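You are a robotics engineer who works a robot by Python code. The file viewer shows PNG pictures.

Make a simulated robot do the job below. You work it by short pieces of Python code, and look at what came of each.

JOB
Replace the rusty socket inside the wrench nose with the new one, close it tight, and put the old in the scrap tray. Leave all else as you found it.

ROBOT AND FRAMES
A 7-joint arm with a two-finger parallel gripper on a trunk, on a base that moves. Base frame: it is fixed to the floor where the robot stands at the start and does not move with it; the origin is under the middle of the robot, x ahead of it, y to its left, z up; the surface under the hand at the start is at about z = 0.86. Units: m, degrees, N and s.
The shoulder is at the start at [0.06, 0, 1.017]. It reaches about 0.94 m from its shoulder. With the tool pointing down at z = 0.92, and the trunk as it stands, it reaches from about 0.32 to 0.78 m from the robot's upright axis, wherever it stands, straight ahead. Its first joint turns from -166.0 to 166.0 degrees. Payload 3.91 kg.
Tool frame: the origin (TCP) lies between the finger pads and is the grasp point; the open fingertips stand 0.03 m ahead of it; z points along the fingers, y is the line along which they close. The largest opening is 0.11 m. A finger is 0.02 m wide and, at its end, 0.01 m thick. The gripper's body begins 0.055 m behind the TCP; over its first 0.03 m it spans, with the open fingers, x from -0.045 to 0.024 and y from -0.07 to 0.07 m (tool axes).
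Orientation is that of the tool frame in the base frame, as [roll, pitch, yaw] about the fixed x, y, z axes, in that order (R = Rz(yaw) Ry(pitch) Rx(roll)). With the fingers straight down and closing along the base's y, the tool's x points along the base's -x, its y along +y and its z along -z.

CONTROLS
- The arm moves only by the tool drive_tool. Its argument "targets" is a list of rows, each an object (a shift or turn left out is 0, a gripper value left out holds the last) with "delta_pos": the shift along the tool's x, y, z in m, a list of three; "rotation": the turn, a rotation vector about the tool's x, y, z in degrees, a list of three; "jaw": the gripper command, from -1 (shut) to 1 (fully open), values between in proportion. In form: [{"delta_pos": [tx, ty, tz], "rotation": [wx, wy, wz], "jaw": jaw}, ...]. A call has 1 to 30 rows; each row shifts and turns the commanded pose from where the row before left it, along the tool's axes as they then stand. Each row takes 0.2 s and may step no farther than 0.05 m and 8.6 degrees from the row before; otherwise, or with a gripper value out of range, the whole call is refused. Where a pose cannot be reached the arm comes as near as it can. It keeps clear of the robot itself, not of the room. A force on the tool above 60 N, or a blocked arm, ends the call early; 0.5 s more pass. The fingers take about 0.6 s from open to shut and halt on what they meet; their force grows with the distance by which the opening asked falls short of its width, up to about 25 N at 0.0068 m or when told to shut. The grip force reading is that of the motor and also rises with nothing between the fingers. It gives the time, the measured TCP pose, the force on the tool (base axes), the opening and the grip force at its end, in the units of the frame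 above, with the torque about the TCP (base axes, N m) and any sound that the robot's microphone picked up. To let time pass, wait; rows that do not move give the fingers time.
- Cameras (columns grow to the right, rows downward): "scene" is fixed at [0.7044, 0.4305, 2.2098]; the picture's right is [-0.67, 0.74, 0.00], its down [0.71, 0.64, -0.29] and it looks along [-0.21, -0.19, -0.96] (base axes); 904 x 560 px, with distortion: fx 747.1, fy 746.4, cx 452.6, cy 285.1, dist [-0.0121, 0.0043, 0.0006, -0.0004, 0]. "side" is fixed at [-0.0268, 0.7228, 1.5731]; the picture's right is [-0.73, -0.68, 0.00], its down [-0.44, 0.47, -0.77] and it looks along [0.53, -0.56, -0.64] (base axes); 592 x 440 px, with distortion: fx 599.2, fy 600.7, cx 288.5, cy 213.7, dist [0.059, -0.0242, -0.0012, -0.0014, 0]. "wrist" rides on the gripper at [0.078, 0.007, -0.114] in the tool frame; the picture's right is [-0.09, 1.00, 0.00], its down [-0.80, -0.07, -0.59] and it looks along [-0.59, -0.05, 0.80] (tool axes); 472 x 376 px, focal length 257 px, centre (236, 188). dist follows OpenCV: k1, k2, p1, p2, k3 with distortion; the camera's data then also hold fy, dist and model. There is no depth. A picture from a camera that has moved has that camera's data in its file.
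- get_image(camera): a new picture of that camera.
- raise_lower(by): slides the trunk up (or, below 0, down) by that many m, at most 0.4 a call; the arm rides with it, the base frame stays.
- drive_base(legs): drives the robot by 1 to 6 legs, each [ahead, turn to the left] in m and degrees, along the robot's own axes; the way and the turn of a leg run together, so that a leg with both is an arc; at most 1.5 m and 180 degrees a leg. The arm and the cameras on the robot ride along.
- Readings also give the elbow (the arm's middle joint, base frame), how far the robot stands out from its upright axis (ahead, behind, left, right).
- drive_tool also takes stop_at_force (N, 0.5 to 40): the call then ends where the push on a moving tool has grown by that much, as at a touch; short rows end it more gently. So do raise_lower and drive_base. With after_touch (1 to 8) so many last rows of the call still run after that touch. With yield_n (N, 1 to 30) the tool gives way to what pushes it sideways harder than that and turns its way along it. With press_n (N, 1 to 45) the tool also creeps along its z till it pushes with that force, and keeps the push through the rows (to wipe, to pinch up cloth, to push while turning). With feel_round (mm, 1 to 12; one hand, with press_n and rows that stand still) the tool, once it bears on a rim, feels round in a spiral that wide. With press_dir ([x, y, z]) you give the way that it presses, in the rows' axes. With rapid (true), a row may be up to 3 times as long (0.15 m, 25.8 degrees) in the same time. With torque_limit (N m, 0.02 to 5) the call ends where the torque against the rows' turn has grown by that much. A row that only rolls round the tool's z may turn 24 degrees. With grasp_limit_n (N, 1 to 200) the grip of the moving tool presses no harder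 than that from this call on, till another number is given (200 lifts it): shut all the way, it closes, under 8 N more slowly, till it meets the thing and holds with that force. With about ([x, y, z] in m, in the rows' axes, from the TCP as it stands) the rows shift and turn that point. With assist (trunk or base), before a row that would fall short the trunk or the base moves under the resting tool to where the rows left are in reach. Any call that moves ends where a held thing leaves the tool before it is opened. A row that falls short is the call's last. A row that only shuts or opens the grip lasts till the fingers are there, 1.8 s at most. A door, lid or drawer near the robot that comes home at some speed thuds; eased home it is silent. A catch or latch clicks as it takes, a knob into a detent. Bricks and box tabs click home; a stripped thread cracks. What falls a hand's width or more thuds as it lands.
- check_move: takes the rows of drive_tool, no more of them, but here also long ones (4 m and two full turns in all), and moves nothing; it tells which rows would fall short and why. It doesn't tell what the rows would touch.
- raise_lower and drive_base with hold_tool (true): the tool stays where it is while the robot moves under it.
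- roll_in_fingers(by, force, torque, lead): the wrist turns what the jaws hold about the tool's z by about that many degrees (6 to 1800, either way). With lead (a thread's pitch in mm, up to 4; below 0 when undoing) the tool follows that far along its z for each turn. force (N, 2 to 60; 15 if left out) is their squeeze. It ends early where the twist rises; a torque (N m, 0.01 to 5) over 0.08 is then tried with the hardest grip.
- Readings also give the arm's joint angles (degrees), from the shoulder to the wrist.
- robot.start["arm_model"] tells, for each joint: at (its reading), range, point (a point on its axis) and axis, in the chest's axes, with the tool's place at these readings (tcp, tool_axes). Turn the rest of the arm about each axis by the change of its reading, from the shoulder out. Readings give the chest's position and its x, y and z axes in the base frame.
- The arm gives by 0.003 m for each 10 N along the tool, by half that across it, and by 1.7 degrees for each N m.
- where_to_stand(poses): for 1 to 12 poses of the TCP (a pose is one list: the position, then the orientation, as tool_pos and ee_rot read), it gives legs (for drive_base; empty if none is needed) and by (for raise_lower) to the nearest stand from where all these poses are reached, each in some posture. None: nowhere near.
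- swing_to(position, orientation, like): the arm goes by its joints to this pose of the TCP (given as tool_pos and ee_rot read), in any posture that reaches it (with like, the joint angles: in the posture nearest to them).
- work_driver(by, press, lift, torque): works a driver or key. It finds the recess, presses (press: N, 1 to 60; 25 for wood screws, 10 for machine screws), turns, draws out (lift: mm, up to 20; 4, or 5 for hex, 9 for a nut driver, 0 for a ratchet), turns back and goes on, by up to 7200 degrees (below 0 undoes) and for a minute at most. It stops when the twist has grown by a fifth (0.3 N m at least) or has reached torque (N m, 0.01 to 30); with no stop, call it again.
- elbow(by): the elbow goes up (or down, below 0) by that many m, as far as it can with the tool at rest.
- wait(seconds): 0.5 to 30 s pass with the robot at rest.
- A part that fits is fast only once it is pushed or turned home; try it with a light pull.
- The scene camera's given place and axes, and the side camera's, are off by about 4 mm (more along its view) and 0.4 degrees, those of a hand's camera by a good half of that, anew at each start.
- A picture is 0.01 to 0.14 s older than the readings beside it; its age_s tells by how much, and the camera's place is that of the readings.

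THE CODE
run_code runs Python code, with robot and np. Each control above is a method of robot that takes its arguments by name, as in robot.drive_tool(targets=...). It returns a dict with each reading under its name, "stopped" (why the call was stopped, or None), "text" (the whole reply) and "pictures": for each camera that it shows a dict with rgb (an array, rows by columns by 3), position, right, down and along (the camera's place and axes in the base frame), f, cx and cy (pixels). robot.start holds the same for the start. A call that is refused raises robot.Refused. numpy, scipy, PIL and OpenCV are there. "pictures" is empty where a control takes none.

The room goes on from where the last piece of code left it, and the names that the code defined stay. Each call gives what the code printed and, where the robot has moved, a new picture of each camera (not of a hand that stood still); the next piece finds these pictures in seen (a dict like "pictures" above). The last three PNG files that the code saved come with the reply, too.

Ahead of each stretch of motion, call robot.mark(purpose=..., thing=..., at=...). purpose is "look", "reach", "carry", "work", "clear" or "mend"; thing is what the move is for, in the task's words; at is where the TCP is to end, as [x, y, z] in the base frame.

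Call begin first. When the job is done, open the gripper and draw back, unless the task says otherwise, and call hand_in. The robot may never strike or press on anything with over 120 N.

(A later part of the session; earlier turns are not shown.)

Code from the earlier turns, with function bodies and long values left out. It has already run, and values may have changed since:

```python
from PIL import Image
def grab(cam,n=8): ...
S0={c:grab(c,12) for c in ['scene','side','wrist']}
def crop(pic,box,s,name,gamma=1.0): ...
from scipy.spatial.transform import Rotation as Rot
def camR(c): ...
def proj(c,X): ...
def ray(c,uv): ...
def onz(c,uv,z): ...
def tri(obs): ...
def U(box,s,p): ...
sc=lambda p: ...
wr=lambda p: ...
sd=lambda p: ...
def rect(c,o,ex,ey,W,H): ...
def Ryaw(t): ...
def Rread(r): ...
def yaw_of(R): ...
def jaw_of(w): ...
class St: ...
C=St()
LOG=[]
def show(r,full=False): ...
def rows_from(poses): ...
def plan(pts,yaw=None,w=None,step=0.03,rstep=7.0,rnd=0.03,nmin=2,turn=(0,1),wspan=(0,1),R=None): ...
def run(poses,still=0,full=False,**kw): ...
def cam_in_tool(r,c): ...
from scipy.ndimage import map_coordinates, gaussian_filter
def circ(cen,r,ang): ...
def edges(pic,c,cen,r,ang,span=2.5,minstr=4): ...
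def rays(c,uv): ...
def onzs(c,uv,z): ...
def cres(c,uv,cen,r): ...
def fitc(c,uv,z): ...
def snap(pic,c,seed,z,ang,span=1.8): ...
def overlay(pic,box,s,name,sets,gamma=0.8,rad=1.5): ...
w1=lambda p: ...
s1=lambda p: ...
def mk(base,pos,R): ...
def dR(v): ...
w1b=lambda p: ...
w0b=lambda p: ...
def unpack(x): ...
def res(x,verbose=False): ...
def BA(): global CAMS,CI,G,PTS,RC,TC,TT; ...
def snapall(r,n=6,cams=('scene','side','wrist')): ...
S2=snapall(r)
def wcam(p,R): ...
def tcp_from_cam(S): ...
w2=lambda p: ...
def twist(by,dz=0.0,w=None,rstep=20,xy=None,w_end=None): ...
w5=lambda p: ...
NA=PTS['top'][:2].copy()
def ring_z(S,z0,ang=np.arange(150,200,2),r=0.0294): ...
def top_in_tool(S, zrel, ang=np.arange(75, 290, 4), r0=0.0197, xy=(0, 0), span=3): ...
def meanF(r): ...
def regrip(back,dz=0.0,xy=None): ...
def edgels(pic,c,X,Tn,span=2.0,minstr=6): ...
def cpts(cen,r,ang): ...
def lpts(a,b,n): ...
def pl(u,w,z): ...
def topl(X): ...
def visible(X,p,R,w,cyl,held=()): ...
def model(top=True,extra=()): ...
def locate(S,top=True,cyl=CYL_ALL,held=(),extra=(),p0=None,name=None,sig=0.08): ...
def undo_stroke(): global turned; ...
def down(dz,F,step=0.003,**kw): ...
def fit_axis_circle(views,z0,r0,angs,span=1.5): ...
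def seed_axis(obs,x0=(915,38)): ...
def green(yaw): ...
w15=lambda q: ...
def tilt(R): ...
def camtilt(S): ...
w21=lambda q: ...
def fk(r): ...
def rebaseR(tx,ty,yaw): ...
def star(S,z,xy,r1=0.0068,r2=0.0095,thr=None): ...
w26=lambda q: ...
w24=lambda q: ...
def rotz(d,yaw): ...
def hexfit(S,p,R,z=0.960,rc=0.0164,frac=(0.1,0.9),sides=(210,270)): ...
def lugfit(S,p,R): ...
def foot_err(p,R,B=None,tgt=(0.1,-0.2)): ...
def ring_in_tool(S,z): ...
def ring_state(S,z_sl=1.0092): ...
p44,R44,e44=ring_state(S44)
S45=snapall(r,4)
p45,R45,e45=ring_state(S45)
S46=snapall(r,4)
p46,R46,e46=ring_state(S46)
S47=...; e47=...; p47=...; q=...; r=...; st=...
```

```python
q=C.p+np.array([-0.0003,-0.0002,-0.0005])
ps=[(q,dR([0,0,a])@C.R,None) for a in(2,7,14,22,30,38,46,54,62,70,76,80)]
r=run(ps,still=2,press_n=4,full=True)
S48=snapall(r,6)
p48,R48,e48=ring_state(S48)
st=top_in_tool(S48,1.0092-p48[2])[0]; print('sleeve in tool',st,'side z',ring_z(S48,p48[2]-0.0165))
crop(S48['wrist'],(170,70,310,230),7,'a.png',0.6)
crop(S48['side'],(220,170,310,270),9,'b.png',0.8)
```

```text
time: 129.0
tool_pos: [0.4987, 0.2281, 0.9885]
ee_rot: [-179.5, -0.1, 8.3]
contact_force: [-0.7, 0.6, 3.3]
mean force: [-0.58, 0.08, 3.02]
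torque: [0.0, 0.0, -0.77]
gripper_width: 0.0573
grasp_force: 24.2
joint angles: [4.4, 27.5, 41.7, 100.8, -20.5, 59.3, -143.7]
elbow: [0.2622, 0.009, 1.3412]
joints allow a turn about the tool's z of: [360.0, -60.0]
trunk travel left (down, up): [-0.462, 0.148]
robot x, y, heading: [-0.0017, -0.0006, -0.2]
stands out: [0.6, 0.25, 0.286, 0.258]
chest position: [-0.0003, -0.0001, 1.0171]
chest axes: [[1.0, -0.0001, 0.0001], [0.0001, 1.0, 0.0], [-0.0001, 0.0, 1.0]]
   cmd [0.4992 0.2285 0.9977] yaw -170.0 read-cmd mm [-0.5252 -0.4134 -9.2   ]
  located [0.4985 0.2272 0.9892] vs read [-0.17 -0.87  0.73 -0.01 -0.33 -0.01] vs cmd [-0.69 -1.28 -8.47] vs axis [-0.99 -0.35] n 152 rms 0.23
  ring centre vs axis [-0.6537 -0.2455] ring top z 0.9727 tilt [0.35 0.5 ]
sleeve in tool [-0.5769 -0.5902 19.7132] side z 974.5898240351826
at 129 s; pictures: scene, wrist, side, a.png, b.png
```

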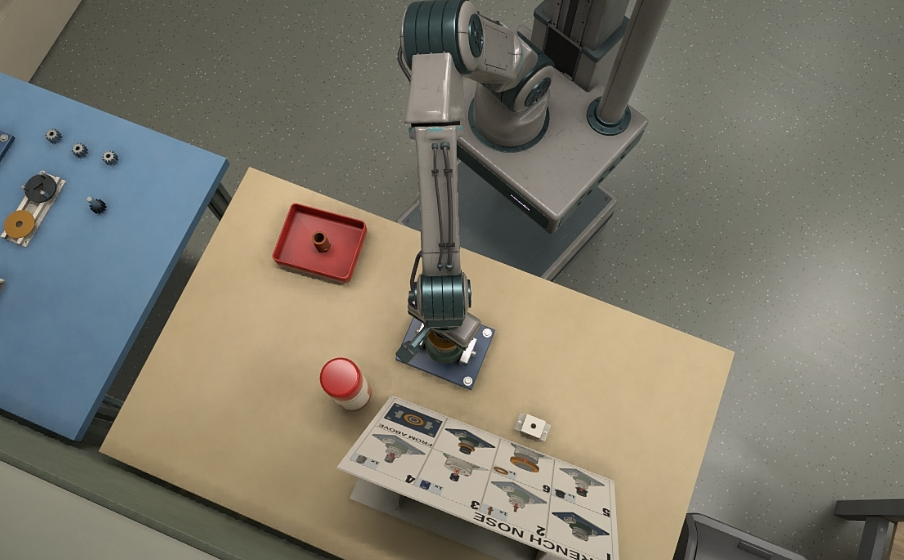

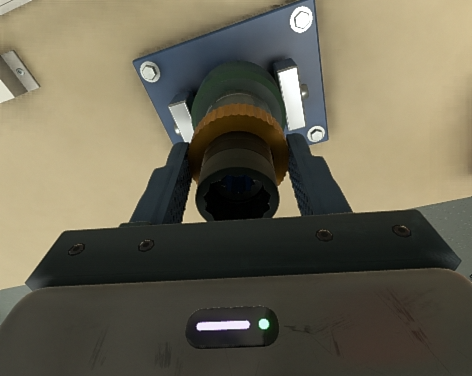

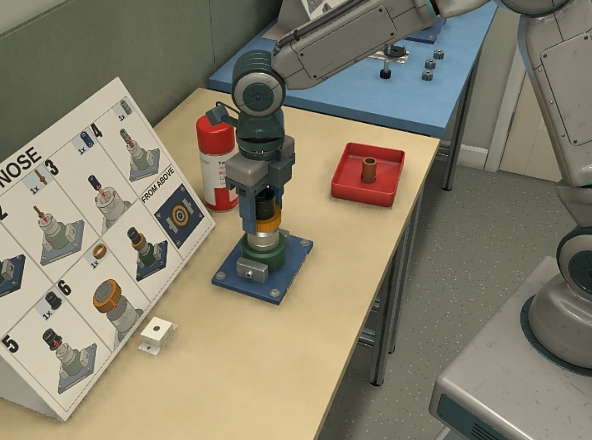

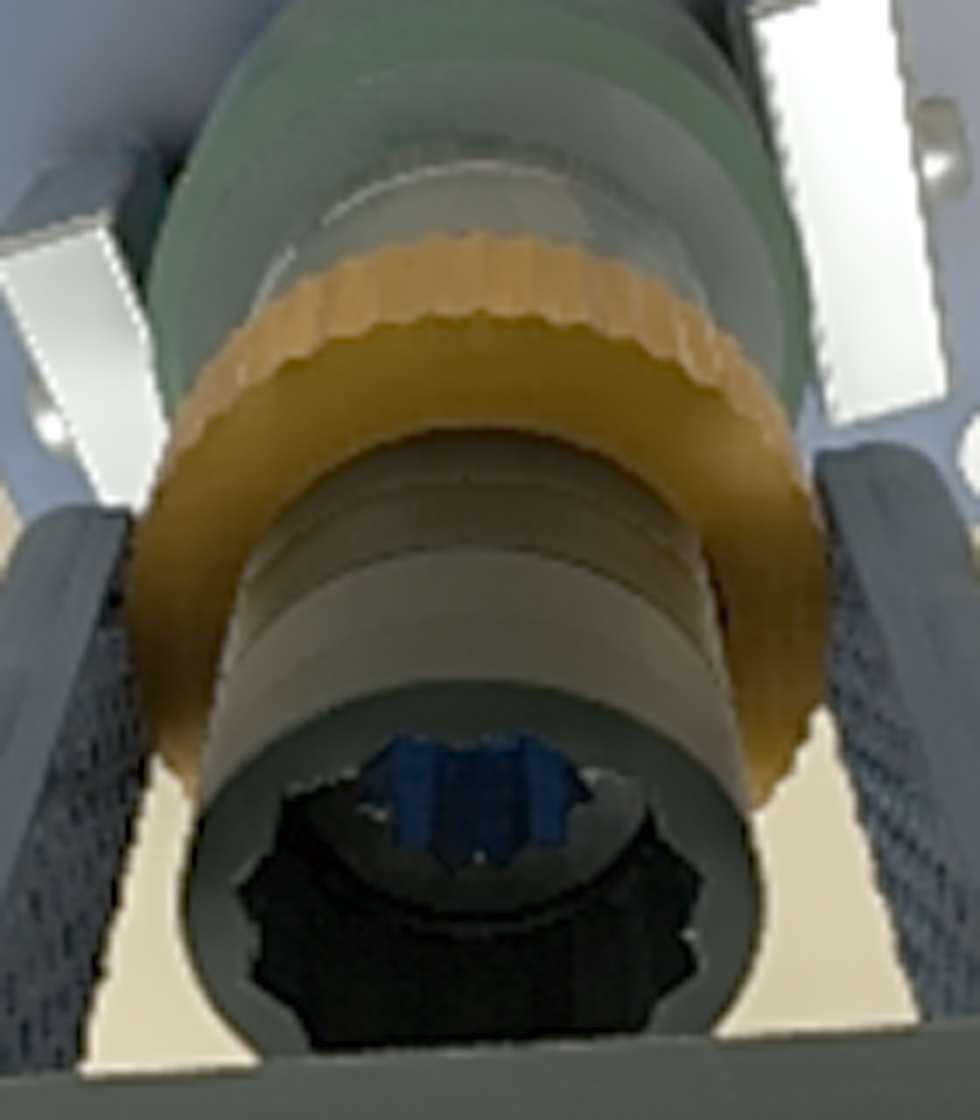

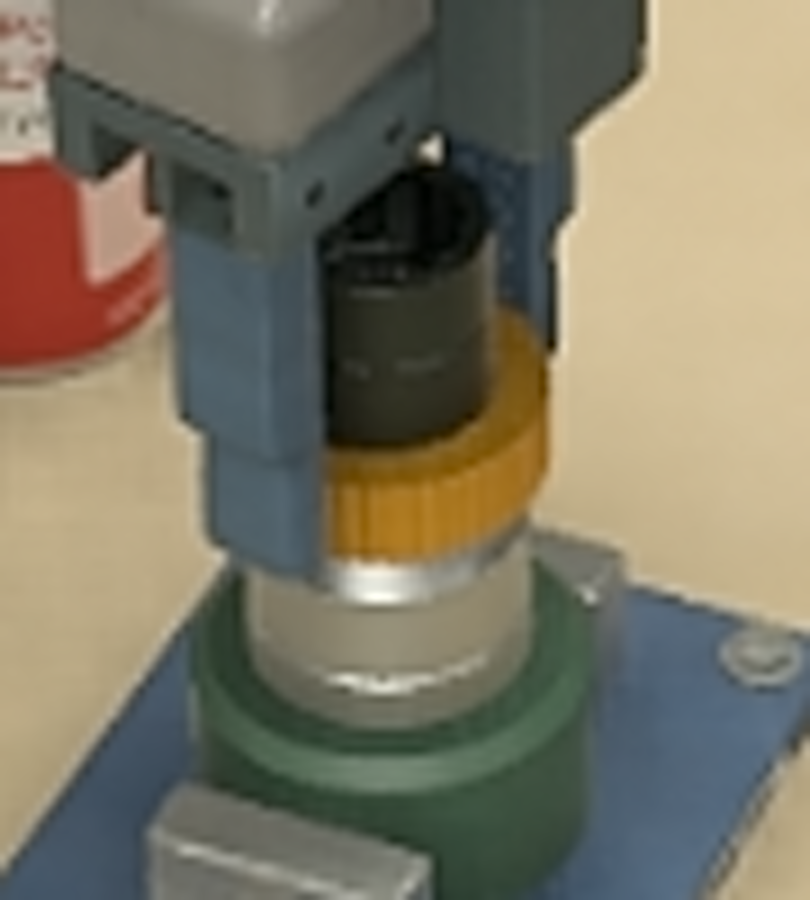

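```python
C.p=np.array([NA[0]-0.0004,NA[1]-0.0002,0.9884]); rebaseR(0.05,0.25,190)
robot.mark(purpose='work',thing='ring nut of the wrench nose (screw tight)',at=[NA[0],NA[1],0.984])
r=run(twist(-12,0.0003,rstep=6))
if abs(r['torque'][2])<0.3:
    r=run(twist(-288,-0.0016,xy=NA),still=3,torque_limit=0.4)
S49=snapall(r,5)
p49,R49,e49=ring_state(S49)
print('side z',ring_z(S49,0.973,np.arange(70,125,2)),ring_z(S0,0.9684,np.arange(70,125,2)))
crop(S49['side'],(220,170,310,270),9,'b.png',0.8)
```

```text
t 129.8 pos [0.4987, 0.2282, 0.9885] rot [-179.6, -0.1, -1.6] yaw 178.4 F [0.2, -2.6, 3.5] T [-0.03, 0.0, 0.04] w 0.0573 g 24.4 j [2.8, 26.9, 39.5, 100.8, -19.2, 58.9, -134.6] stop None
   cmd [0.4991 0.2274 0.9887] yaw 178.0 read-cmd mm [-0.4235  0.8178 -0.2   ]
t 133.6 pos [0.4992, 0.2255, 0.9876] rot [-179.7, -0.4, 69.8] yaw -110.2 F [2.1, -3.3, 4.1] T [0.0, 0.05, 0.03] w 0.0571 g 24.4 j [-42.1, 23.5, -19.0, 100.8, 9.3, 57.1, 129.8] stop None
   mean force: [1.86, -2.08, 2.91]
   cmd [0.4995 0.2276 0.9871] yaw -110.0 read-cmd mm [-0.3235 -2.0822  0.5   ]
  located [0.4994 0.227  0.9876] vs read [ 0.16  1.54 -0.03  0.06 -0.18 -0.1 ] vs cmd [-0.16 -0.55  0.47] vs axis [-0.16 -0.55] n 177 rms 0.20
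  ring centre vs axis [ 0.0128 -0.2036] ring top z 0.9711 tilt [0.04 0.54]
side z 972.7087289287846 968.4469307794177
at 134 s; pictures: scene, wrist, side, b.png
```

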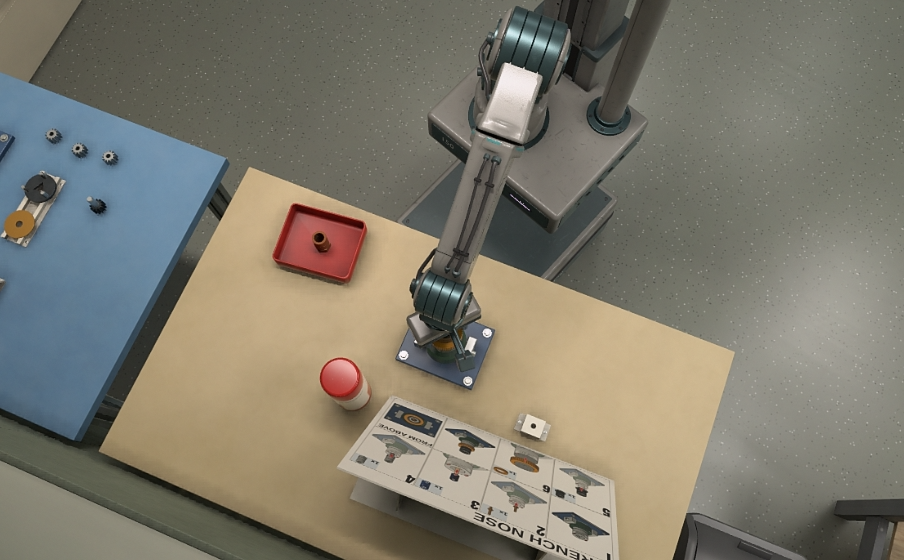

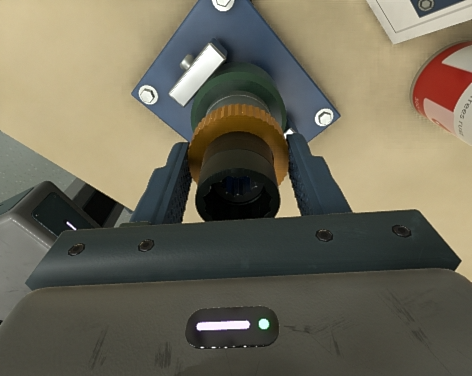

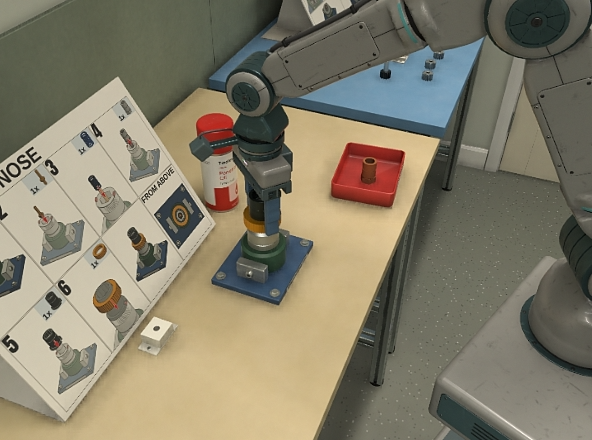

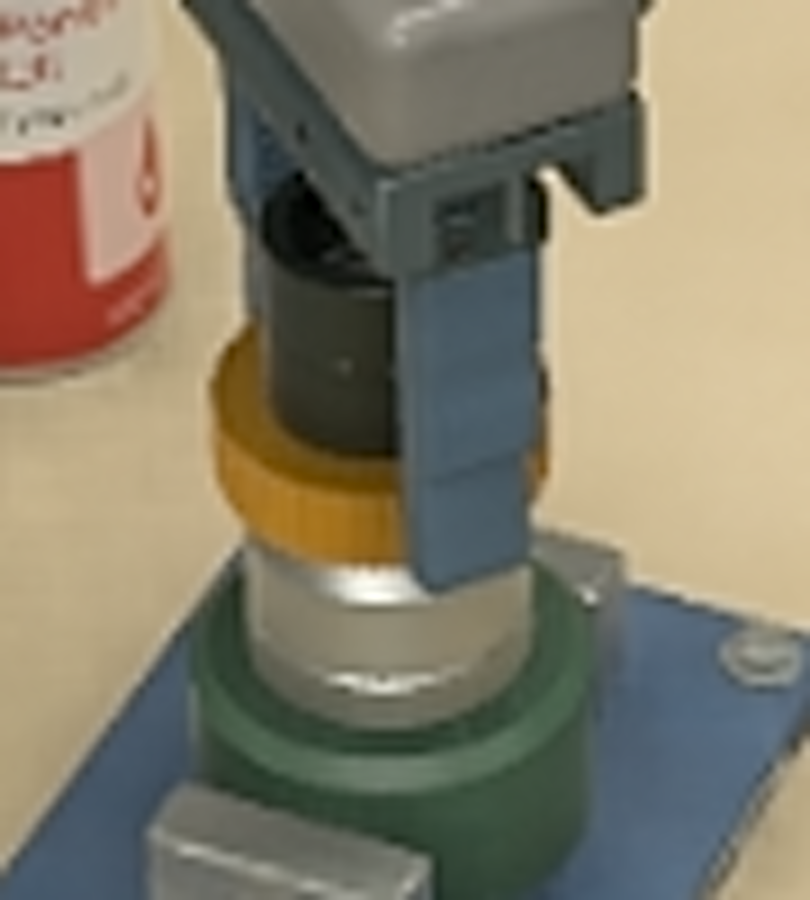

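```python
rebaseR(0.0,0.3,-110); C.p=np.array([NA[0]-0.0002,NA[1]-0.0001,0.9868])
left=767
for k in range(2):
    zt=0.9684+0.002*left/360+0.0135
    r=regrip(300,zt-C.p[2],NA); assert not r['stopped']
    S=snapall(r,2,('wrist',)); ring_state(S)
    r=run(twist(-300,-0.00167),still=1,torque_limit=0.4); left-=300
    S50=snapall(r,4); p50,R50,e50=ring_state(S50)
    print('left',left,'side z above first',ring_z(S50,0.9684+0.002*left/360,np.arange(70,125,2))-968.447)
    if r['stopped']: break
crop(S50['side'],(220,170,310,270),9,'b.png',0.8)
```

```text
t 138.6 pos [0.498, 0.2275, 0.9871] rot [180.0, -0.2, 10.0] yaw -170.0 F [0.1, -0.3, -0.4] T [-0.02, -0.04, -0.03] w 0.0571 g 24.5 j [5.1, 28.2, 43.1, 100.9, -22.1, 59.5, -143.8] stop None
   mean force: [-0.46, -0.86, 0.21]
   cmd [0.4995 0.2276 0.9862] yaw -170.0 read-cmd mm [-1.5235 -0.0822  0.9389]
  located [0.4986 0.2275 0.9864] vs read [ 0.65  0.01 -0.7  -0.04 -0.28 -0.1 ] vs cmd [-0.88 -0.07  0.24] vs axis [-0.88 -0.07] n 157 rms 0.21
  ring centre vs axis [-0.4982 -0.1366] ring top z 0.9699 tilt [ 0.47 -0.01]
t 142.2 pos [0.5002, 0.2266, 0.9845] rot [179.9, 0.0, 69.5] yaw -110.5 F [1.6, -2.8, 0.2] T [-0.01, -0.15, 0.06] w 0.057 g 24.4 j [-41.9, 23.7, -18.6, 100.9, 8.8, 56.8, 130.4] stop None
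   cmd [0.4995 0.2276 0.9845] yaw -110.0 read-cmd mm [ 0.6765 -0.9822  0.0089]
  located [0.4992 0.227  0.9848] vs read [-0.98  0.44  0.34  0.27 -0.04 -0.05] vs cmd [-0.31 -0.54  0.35] vs axis [-0.31 -0.54] n 174 rms 0.17
  ring centre vs axis [-0.0983 -0.305 ] ring top z 0.9683 tilt [0.13 0.24]
left 467 side z above first 2.821597657816028
t 147.0 pos [0.5001, 0.227, 0.9849] rot [179.9, 0.2, 9.9] yaw -170.1 F [0.2, 0.2, -0.1] T [0.0, -0.01, -0.01] w 0.0571 g 24.9 j [5.6, 28.8, 43.9, 100.7, -22.6, 59.9, -143.4] stop None
   mean force: [-0.14, -0.29, 0.29]
   cmd [0.4995 0.2276 0.9845] yaw -170.0 read-cmd mm [ 0.5765 -0.5822  0.4056]
  located [0.499  0.2276 0.9851] vs read [-1.05  0.63  0.23  0.05 -0.3  -0.1 ] vs cmd [-0.48  0.05  0.63] vs axis [-0.48  0.05] n 150 rms 0.23
  ring centre vs axis [-0.221  -0.0452] ring top z 0.9686 tilt [ 0.12 -0.09]
t 150.6 pos [0.4996, 0.2273, 0.9839] rot [-179.9, 0.0, 69.6] yaw -110.4 F [-1.1, -1.7, -0.1] T [-0.02, -0.17, 0.0] w 0.057 g 24.9 j [-41.6, 23.8, -18.3, 100.9, 8.9, 56.7, 130.2] stop None
   cmd [0.4995 0.2276 0.9828] yaw -110.0 read-cmd mm [ 0.0765 -0.2822  1.0756]
  located [0.4994 0.2274 0.9836] vs read [-0.17  0.07 -0.26  0.22 -0.1   0.22] vs cmd [-0.09 -0.21  0.82] vs axis [-0.09 -0.21] n 177 rms 0.19
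  ring centre vs axis [0.0715 0.0329] ring top z 0.9671 tilt [0.01 0.25]
left 167 side z above first 1.197324737553572
at 151 s; pictures: scene, wrist, side, b.png
```

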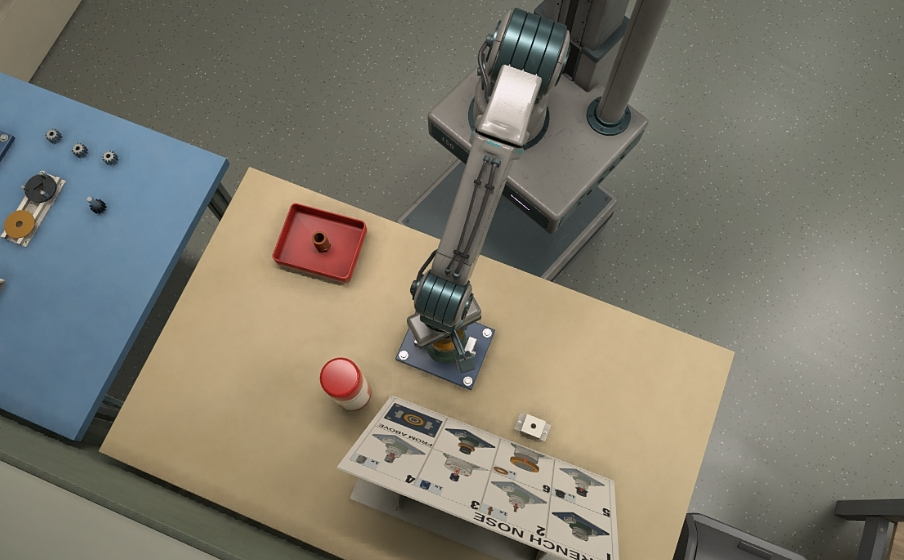

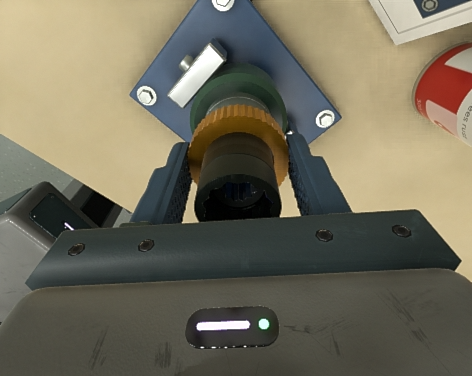

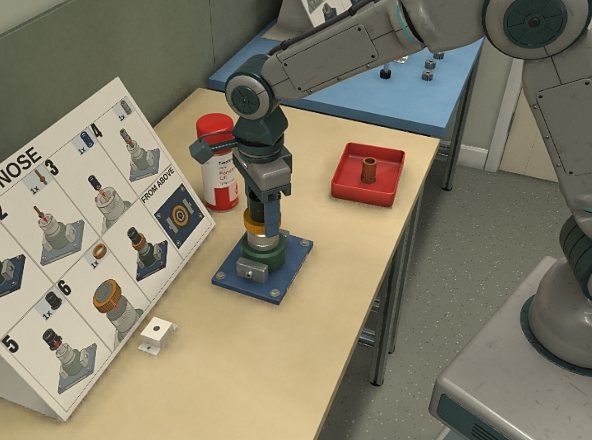

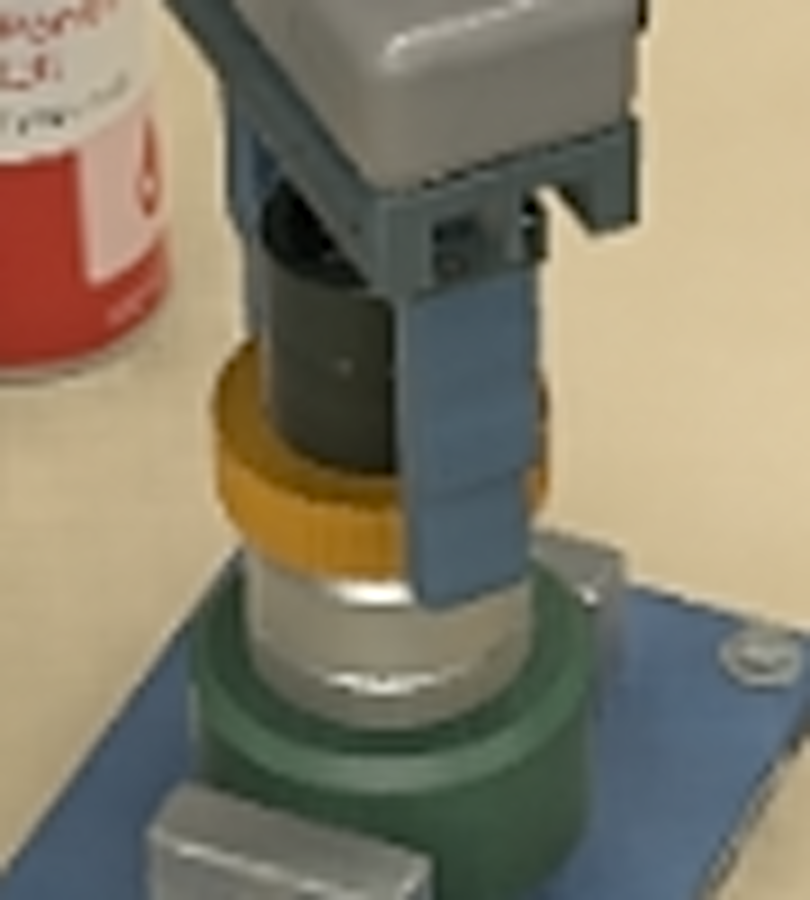

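```python
r=regrip(280,0.0,NA); assert not r['stopped']
S51=snapall(r,4,('wrist',))
r=run(twist(-160,-0.0009),torque_limit=0.4)
if not r['stopped']:
    r=run(twist(-100,-0.0005,rstep=4),torque_limit=0.6)
S52=snapall(r,6); p52,R52,e52=ring_state(S52)
for a in(np.arange(150,200,2),np.arange(70,100,2)): print('side z above first',ring_z(S52,0.9684,a)-ring_z(S0,0.9684,a))
crop(S52['side'],(220,170,310,270),9,'b.png',0.8)
im=Image.new('RGB',(1320,1200))
for i,S in enumerate((S51,S52)): im.paste(crop(S['wrist'],(184,95,294,145),12,None,0.7),(0,600*i))
im.save('a.png')
```

```text
t 154.9 pos [0.4984, 0.2287, 0.9831] rot [179.8, -0.1, -10.2] yaw 169.8 F [0.6, -0.2, 0.8] T [-0.21, 0.1, -0.04] w 0.0585 g 24.8 j [1.4, 27.2, 38.0, 101.0, -19.4, 58.6, -125.9] stop None
   mean force: [0.66, -0.35, -0.17]
   cmd [0.4995 0.2276 0.9828] yaw 170.0 read-cmd mm [-1.1235  1.1178  0.2756]
t 157.1 pos [0.4997, 0.227, 0.9825] rot [179.7, -0.5, -170.4] yaw 9.6 F [3.5, 0.2, 0.5] T [-0.05, -0.14, 0.03] w 0.0585 g 24.9 j [-23.6, 23.2, 4.7, 100.6, -1.8, 56.6, 19.3] stop None
   cmd [0.4995 0.2276 0.9819] yaw 10.0 read-cmd mm [ 0.1765 -0.5822  0.5756]
time: 161.0
tool_pos: [0.4991, 0.2282, 0.9837]
ee_rot: [-179.7, -0.8, 134.9]
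contact_force: [1.5, 0.6, 1.0]
torque: [-0.27, 0.23, -0.49]
gripper_width: 0.0569
grasp_force: 21.5
joint angles: [-31.9, 23.2, -6.0, 100.7, 3.6, 56.6, 69.6]
elbow: [0.2192, 0.0962, 1.3504]
joints allow a turn about the tool's z of: [150.0, -290.0]
trunk travel left (down, up): [-0.461, 0.149]
robot x, y, heading: [-0.0017, -0.0006, -0.2]
stands out: [0.557, 0.25, 0.313, 0.258]
chest position: [-0.0001, -0.0001, 1.0168]
chest axes: [[1.0, -0.0004, -0.0001], [0.0004, 1.0, -0.0001], [0.0001, 0.0001, 1.0]]
stopped in row 16: the torque grew by the amount asked; the commanded pose is now the measured one
   cmd [0.4995 0.2276 0.9814] yaw -90.0 read-cmd mm [-0.4235  0.6178  2.2756]
  located [0.4997 0.2271 0.9817] vs read [ 0.56 -1.07 -1.97  0.42 -0.05 -0.15] vs cmd [ 0.14 -0.45  0.3 ] vs axis [ 0.14 -0.45] n 154 rms 0.22
  ring centre vs axis [-0.1848  0.0283] ring top z 0.9652 tilt [-0.73  0.77]
side z above first 0.028762749914562846
side z above first 0.08429269819873753
at 161 s; pictures: scene, wrist, side, b.png, a.png
```

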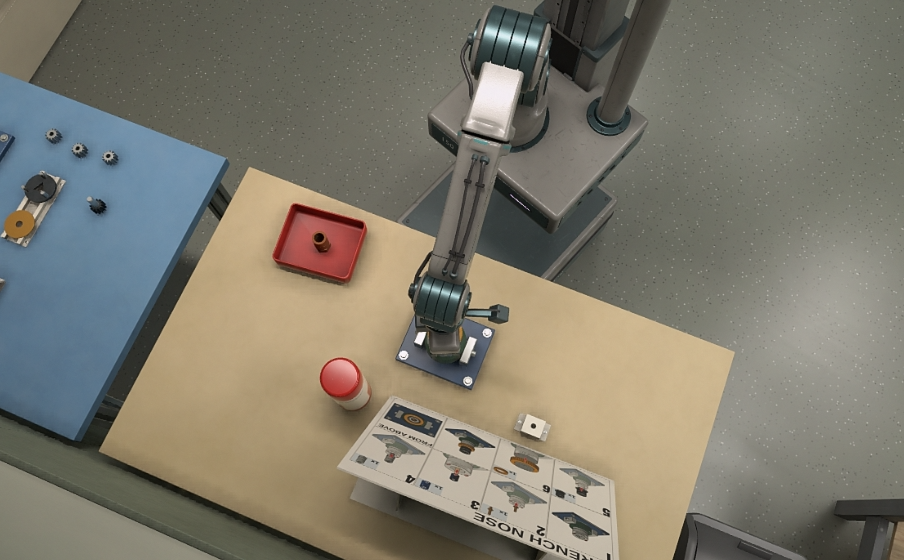

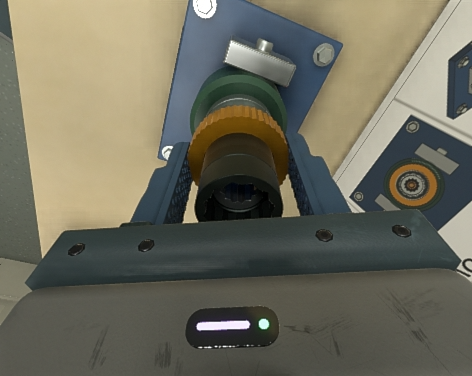

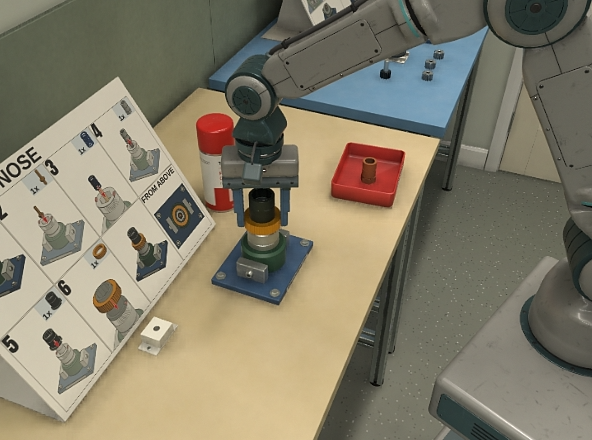

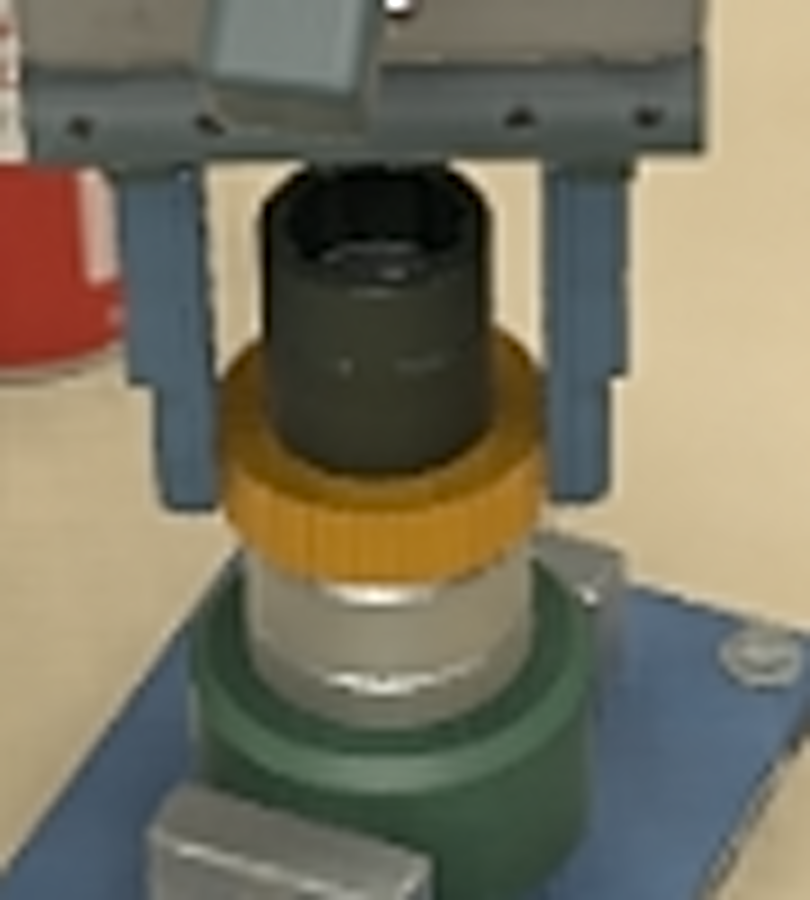

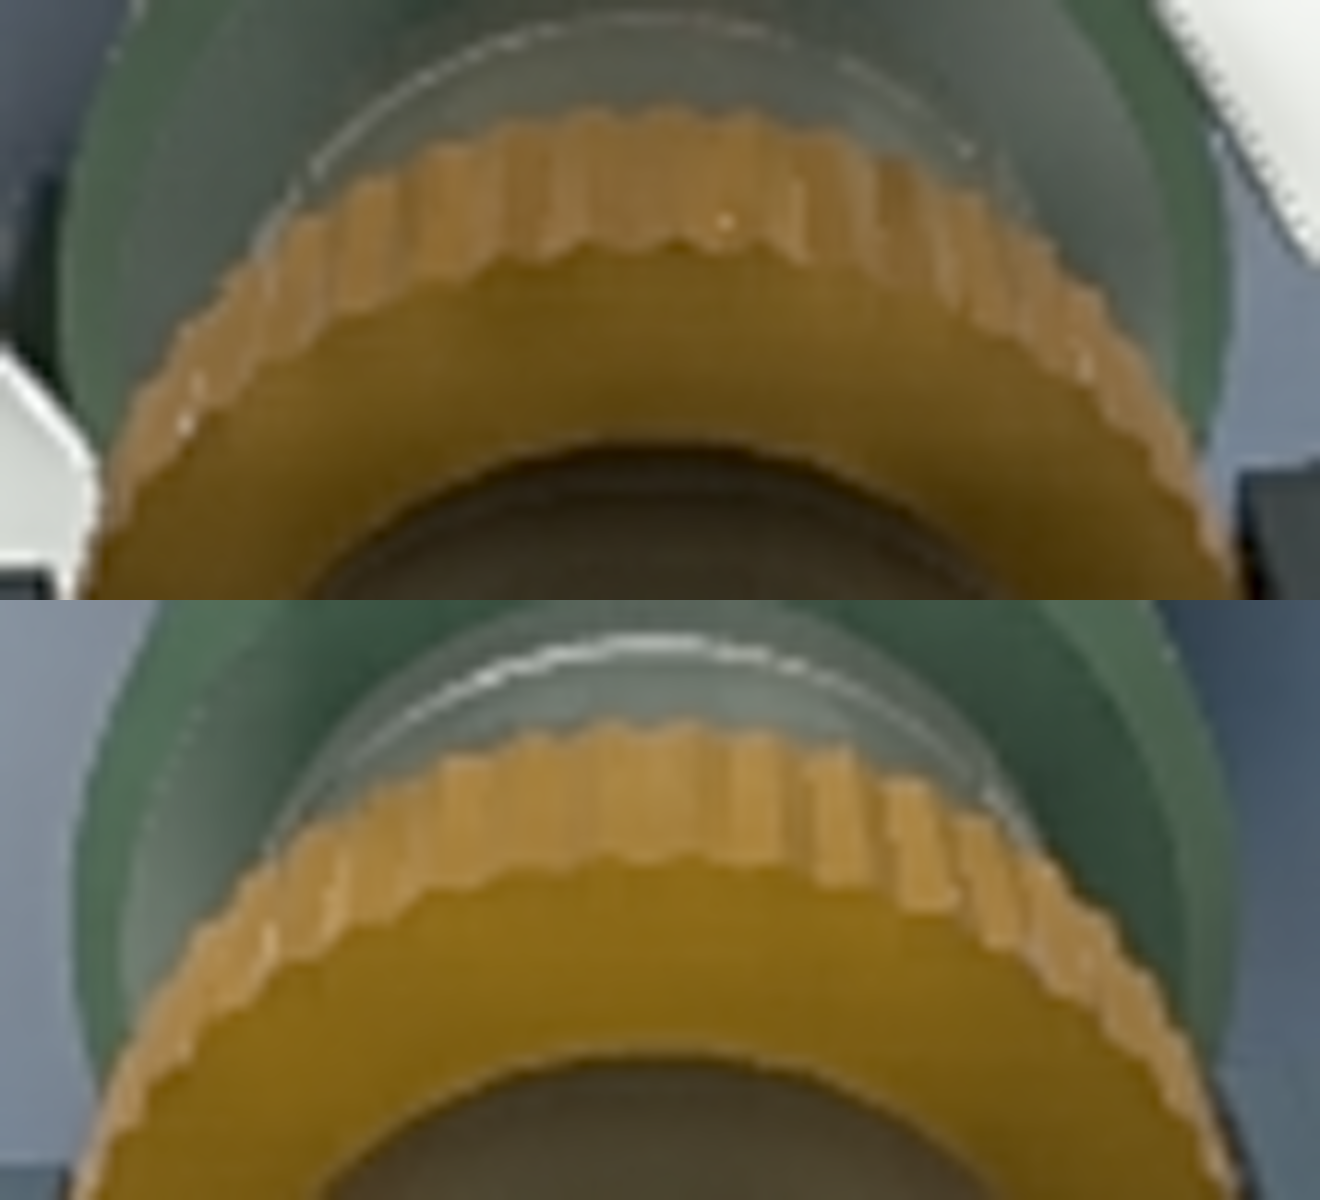

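```python
def knurl(S,p,R,N=48,z=0.9684):
    c=wcam(p,R); yw=yaw_of(R); a=np.arange(yw+135,yw+225,0.25); im=S['wrist']['f32']; ch=im[...,0]-im[...,2]
    v=0
    for rr in np.arange(0.0283,0.0312,0.0002):
        uv=proj(c,circ((NA[0],NA[1],z-0.0172),rr,a))-0.5; v=v+map_coordinates(ch,[uv[:,1],uv[:,0]],order=3)
    v=v-np.polyval(np.polyfit(a-a.mean(),v,4),a-a.mean()); w=np.hanning(len(a))
    F=lambda n:(v*w*np.exp(1j*n*np.radians(a))).sum()
    return max(range(30,70),key=lambda n:abs(F(n))),round(np.degrees(np.angle(F(N)))/N,2)
print('knurl first',knurl(S2,*TT['w2']),'now',knurl(S52,p52,R52))
C.p=p52.copy(); rebaseR(-0.5,0.4,-44.3)
ps=[(C.p.copy(),Rot.from_rotvec(Rot.from_matrix(Ryaw(-55)@C.R.T).as_rotvec()*f).as_matrix()@C.R,0.0) for f in(0.2,0.4,0.6,0.8,1.0)]
r=run(ps,still=2,full=True)
S53=snapall(r,6); p53,R53,e53=ring_state(S53)
print('knurl',knurl(S53,p53,R53))
for a in(np.arange(150,190,2),np.arange(80,150,2)): print('side z above first',ring_z(S53,0.9684,a)-ring_z(S0,0.9684,a),ring_z(S52,0.9684,a)-ring_z(S0,0.9684,a))
```

```text
knurl first (49, np.float64(-2.58)) now (48, np.float64(-0.35))
time: 162.5
tool_pos: [0.4987, 0.2287, 0.9836]
ee_rot: [-179.8, 0.2, 126.4]
contact_force: [0.0, 0.1, 1.0]
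mean force: [-0.36, -0.4, 0.06]
torque: [-0.05, 0.12, 0.65]
gripper_width: 0.0577
grasp_force: 24.2
joint angles: [-33.8, 23.2, -7.9, 100.9, 3.5, 56.3, 78.1]
elbow: [0.2158, 0.0959, 1.3502]
joints allow a turn about the tool's z of: [140.0, -300.0]
trunk travel left (down, up): [-0.461, 0.149]
robot x, y, heading: [-0.0017, -0.0006, -0.2]
stands out: [0.558, 0.25, 0.322, 0.258]
chest position: [-0.0002, -0.0001, 1.0167]
chest axes: [[1.0, 0.0001, 0.0], [-0.0001, 1.0, -0.0001], [0.0, 0.0001, 1.0]]
   cmd [0.4997 0.2271 0.9817] yaw -55.0 read-cmd mm [-0.9617  1.5718  1.8712]
  located [0.4992 0.2277 0.9817] vs read [ 0.51 -1.04 -1.91  0.42  0.07 -0.  ] vs cmd [-0.46  0.53 -0.04] vs axis [-0.32  0.08] n 157 rms 0.25
  ring centre vs axis [-0.3954  0.3493] ring top z 0.9652 tilt [-0.11  0.14]
knurl (49, np.float64(-0.35))
side z above first 0.08026866802049426 -0.008288500875323734
side z above first 0.0022288424323733125 -0.001841020084725642
at 163 s; pictures: scene, wrist, side
```

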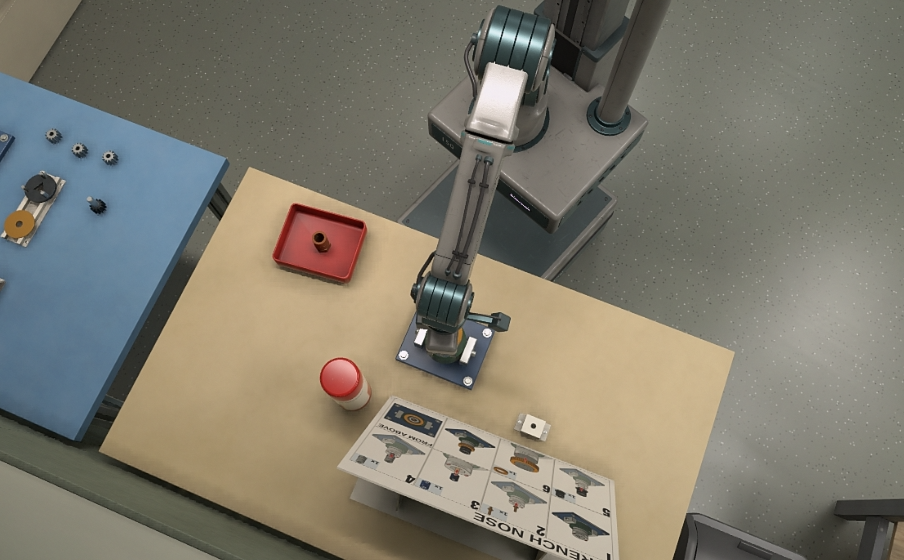

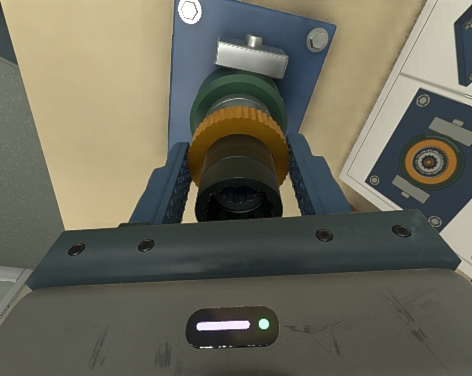

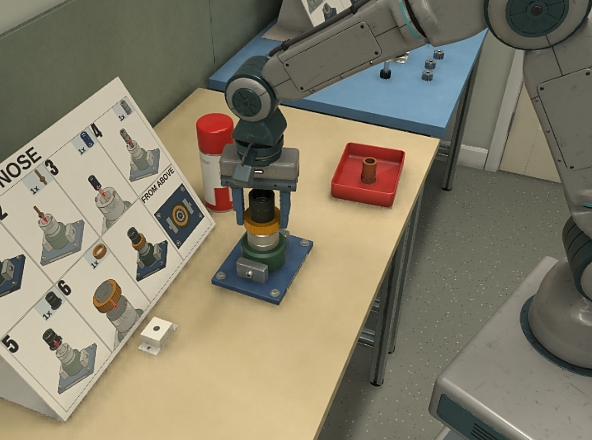

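```python
r=run(twist(-4,rstep=2),still=1,full=True)
S54=snapall(r,6); p54,R54,e54=ring_state(S54)
print('yaw',yaw_of(R53),yaw_of(R54),'knurl',knurl(S53,p53,R53),knurl(S54,p54,R54))
```

```text
time: 163.2
tool_pos: [0.4988, 0.2284, 0.9828]
ee_rot: [-179.8, 0.2, 122.6]
contact_force: [-0.4, -1.3, 1.2]
torque: [0.01, -0.01, 0.66]
gripper_width: 0.0585
grasp_force: 24.9
joint angles: [-34.4, 23.2, -8.7, 100.9, 3.9, 56.3, 81.7]
elbow: [0.2167, 0.0991, 1.3496]
joints allow a turn about the tool's z of: [140.0, -310.0]
trunk travel left (down, up): [-0.461, 0.149]
robot x, y, heading: [-0.0017, -0.0006, -0.2]
stands out: [0.559, 0.25, 0.324, 0.258]
chest position: [-0.0002, -0.0001, 1.0167]
chest axes: [[1.0, -0.0001, 0.0], [0.0001, 1.0, -0.0001], [0.0, 0.0001, 1.0]]
   cmd [0.4997 0.2271 0.9817] yaw -59.0 read-cmd mm [-0.8617  1.2718  1.0712]
  located [0.4991 0.2278 0.9817] vs read [ 0.31 -0.62 -1.07  0.4   0.   -0.07] vs cmd [-0.55  0.65 -0.  ] vs axis [-0.41  0.2 ] n 165 rms 0.23
  ring centre vs axis [-0.4579  0.4605] ring top z 0.9652 tilt [-0.06  0.12]
yaw -53.602013704386536 -57.47045970767429 knurl (49, np.float64(-0.35)) (48, np.float64(-0.26))
at 163 s; pictures: scene, wrist, side
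```

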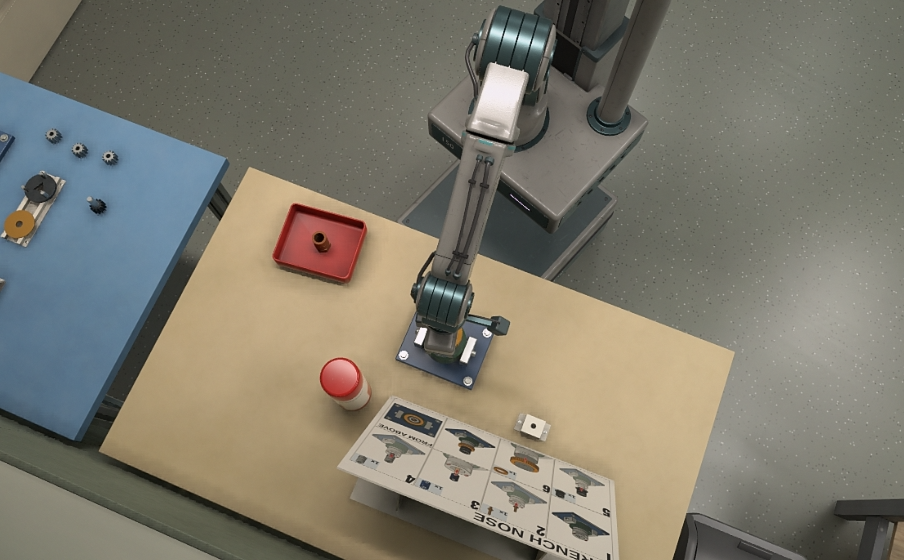

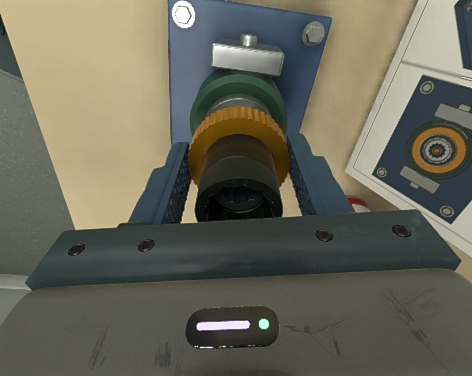

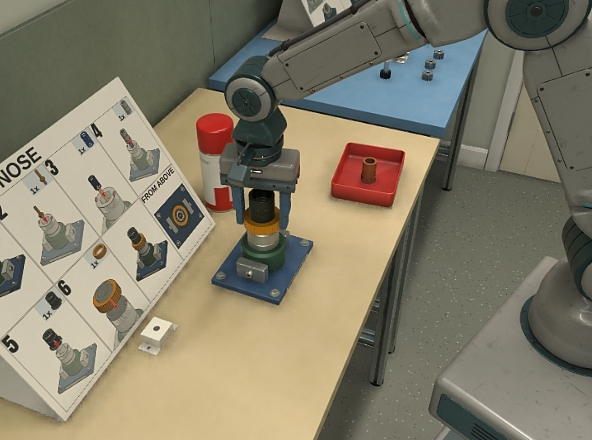

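```python
END=[0.44,0.13,1.17]
robot.mark(purpose='clear',thing='wrench nose',at=END)
C.w=0.058
first=[(C.p.copy(),C.R.copy(),0.078)]; C.w=0.078
ps=first+plan([[C.p[0],C.p[1],1.11],END],yaw=-20,w=0.11,rnd=0.045,turn=(0.3,1),step=0.035)
print(robot.check_move(targets=rows_from(ps))['text'])
r=run(ps)
SF=snapall(r,10)
for a in(np.arange(150,190,2),np.arange(80,150,2)): print('ring above first, mm',ring_z(SF,0.9684,a)-ring_z(S0,0.9684,a))
print('sleeve top',ring_z(SF,1.0092,np.arange(-130,40,4),0.0197),ring_z(S0,1.0092,np.arange(-130,40,4),0.0197))
im=Image.new('RGB',(1440,1080))
for i,S in enumerate((S0,SF)): im.paste(crop(S['side'],(232,178,292,268),12,None,0.7),(720*i,0))
im.save('a.png')
im=Image.new('RGB',(1320,720))
for i,S in enumerate((S0,SF)): im.paste(crop(S['scene'],(418,305,473,365),12,None,0.7),(660*i,0))
im.save('b.png')
d=np.abs(SF['scene']['f32']/SF['scene']['f32'].mean()-S0['scene']['f32']/S0['scene']['f32'].mean()).mean(2)
Image.fromarray(np.clip(d*500,0,255).astype(np.uint8)).save('c.png')
print([l['text'] for l in LOG if any(s in l['text'].lower() for s in('sound','thud','crack','click'))])
```

```text
every row is in reach
t 166.6 pos [0.4404, 0.132, 1.169] rot [179.9, -0.1, 160.3] yaw -19.7 F [0.5, -0.4, 0.5] T [0.0, -0.02, 0.03] w 0.1098 g 0.1 j [-26.4, 1.9, -7.8, 97.6, 0.4, 80.5, 38.3] stop None
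   cmd [0.44 0.13 1.17] yaw -20.0 read-cmd mm [ 0.4  2.  -1. ]
ring above first, mm 0.024086233450930195
ring above first, mm 0.04185395362299005
sleeve top 1008.8777910963902 1009.1713673388001
[]
at 167 s; pictures: scene, wrist, side, a.png, b.png, c.png
```

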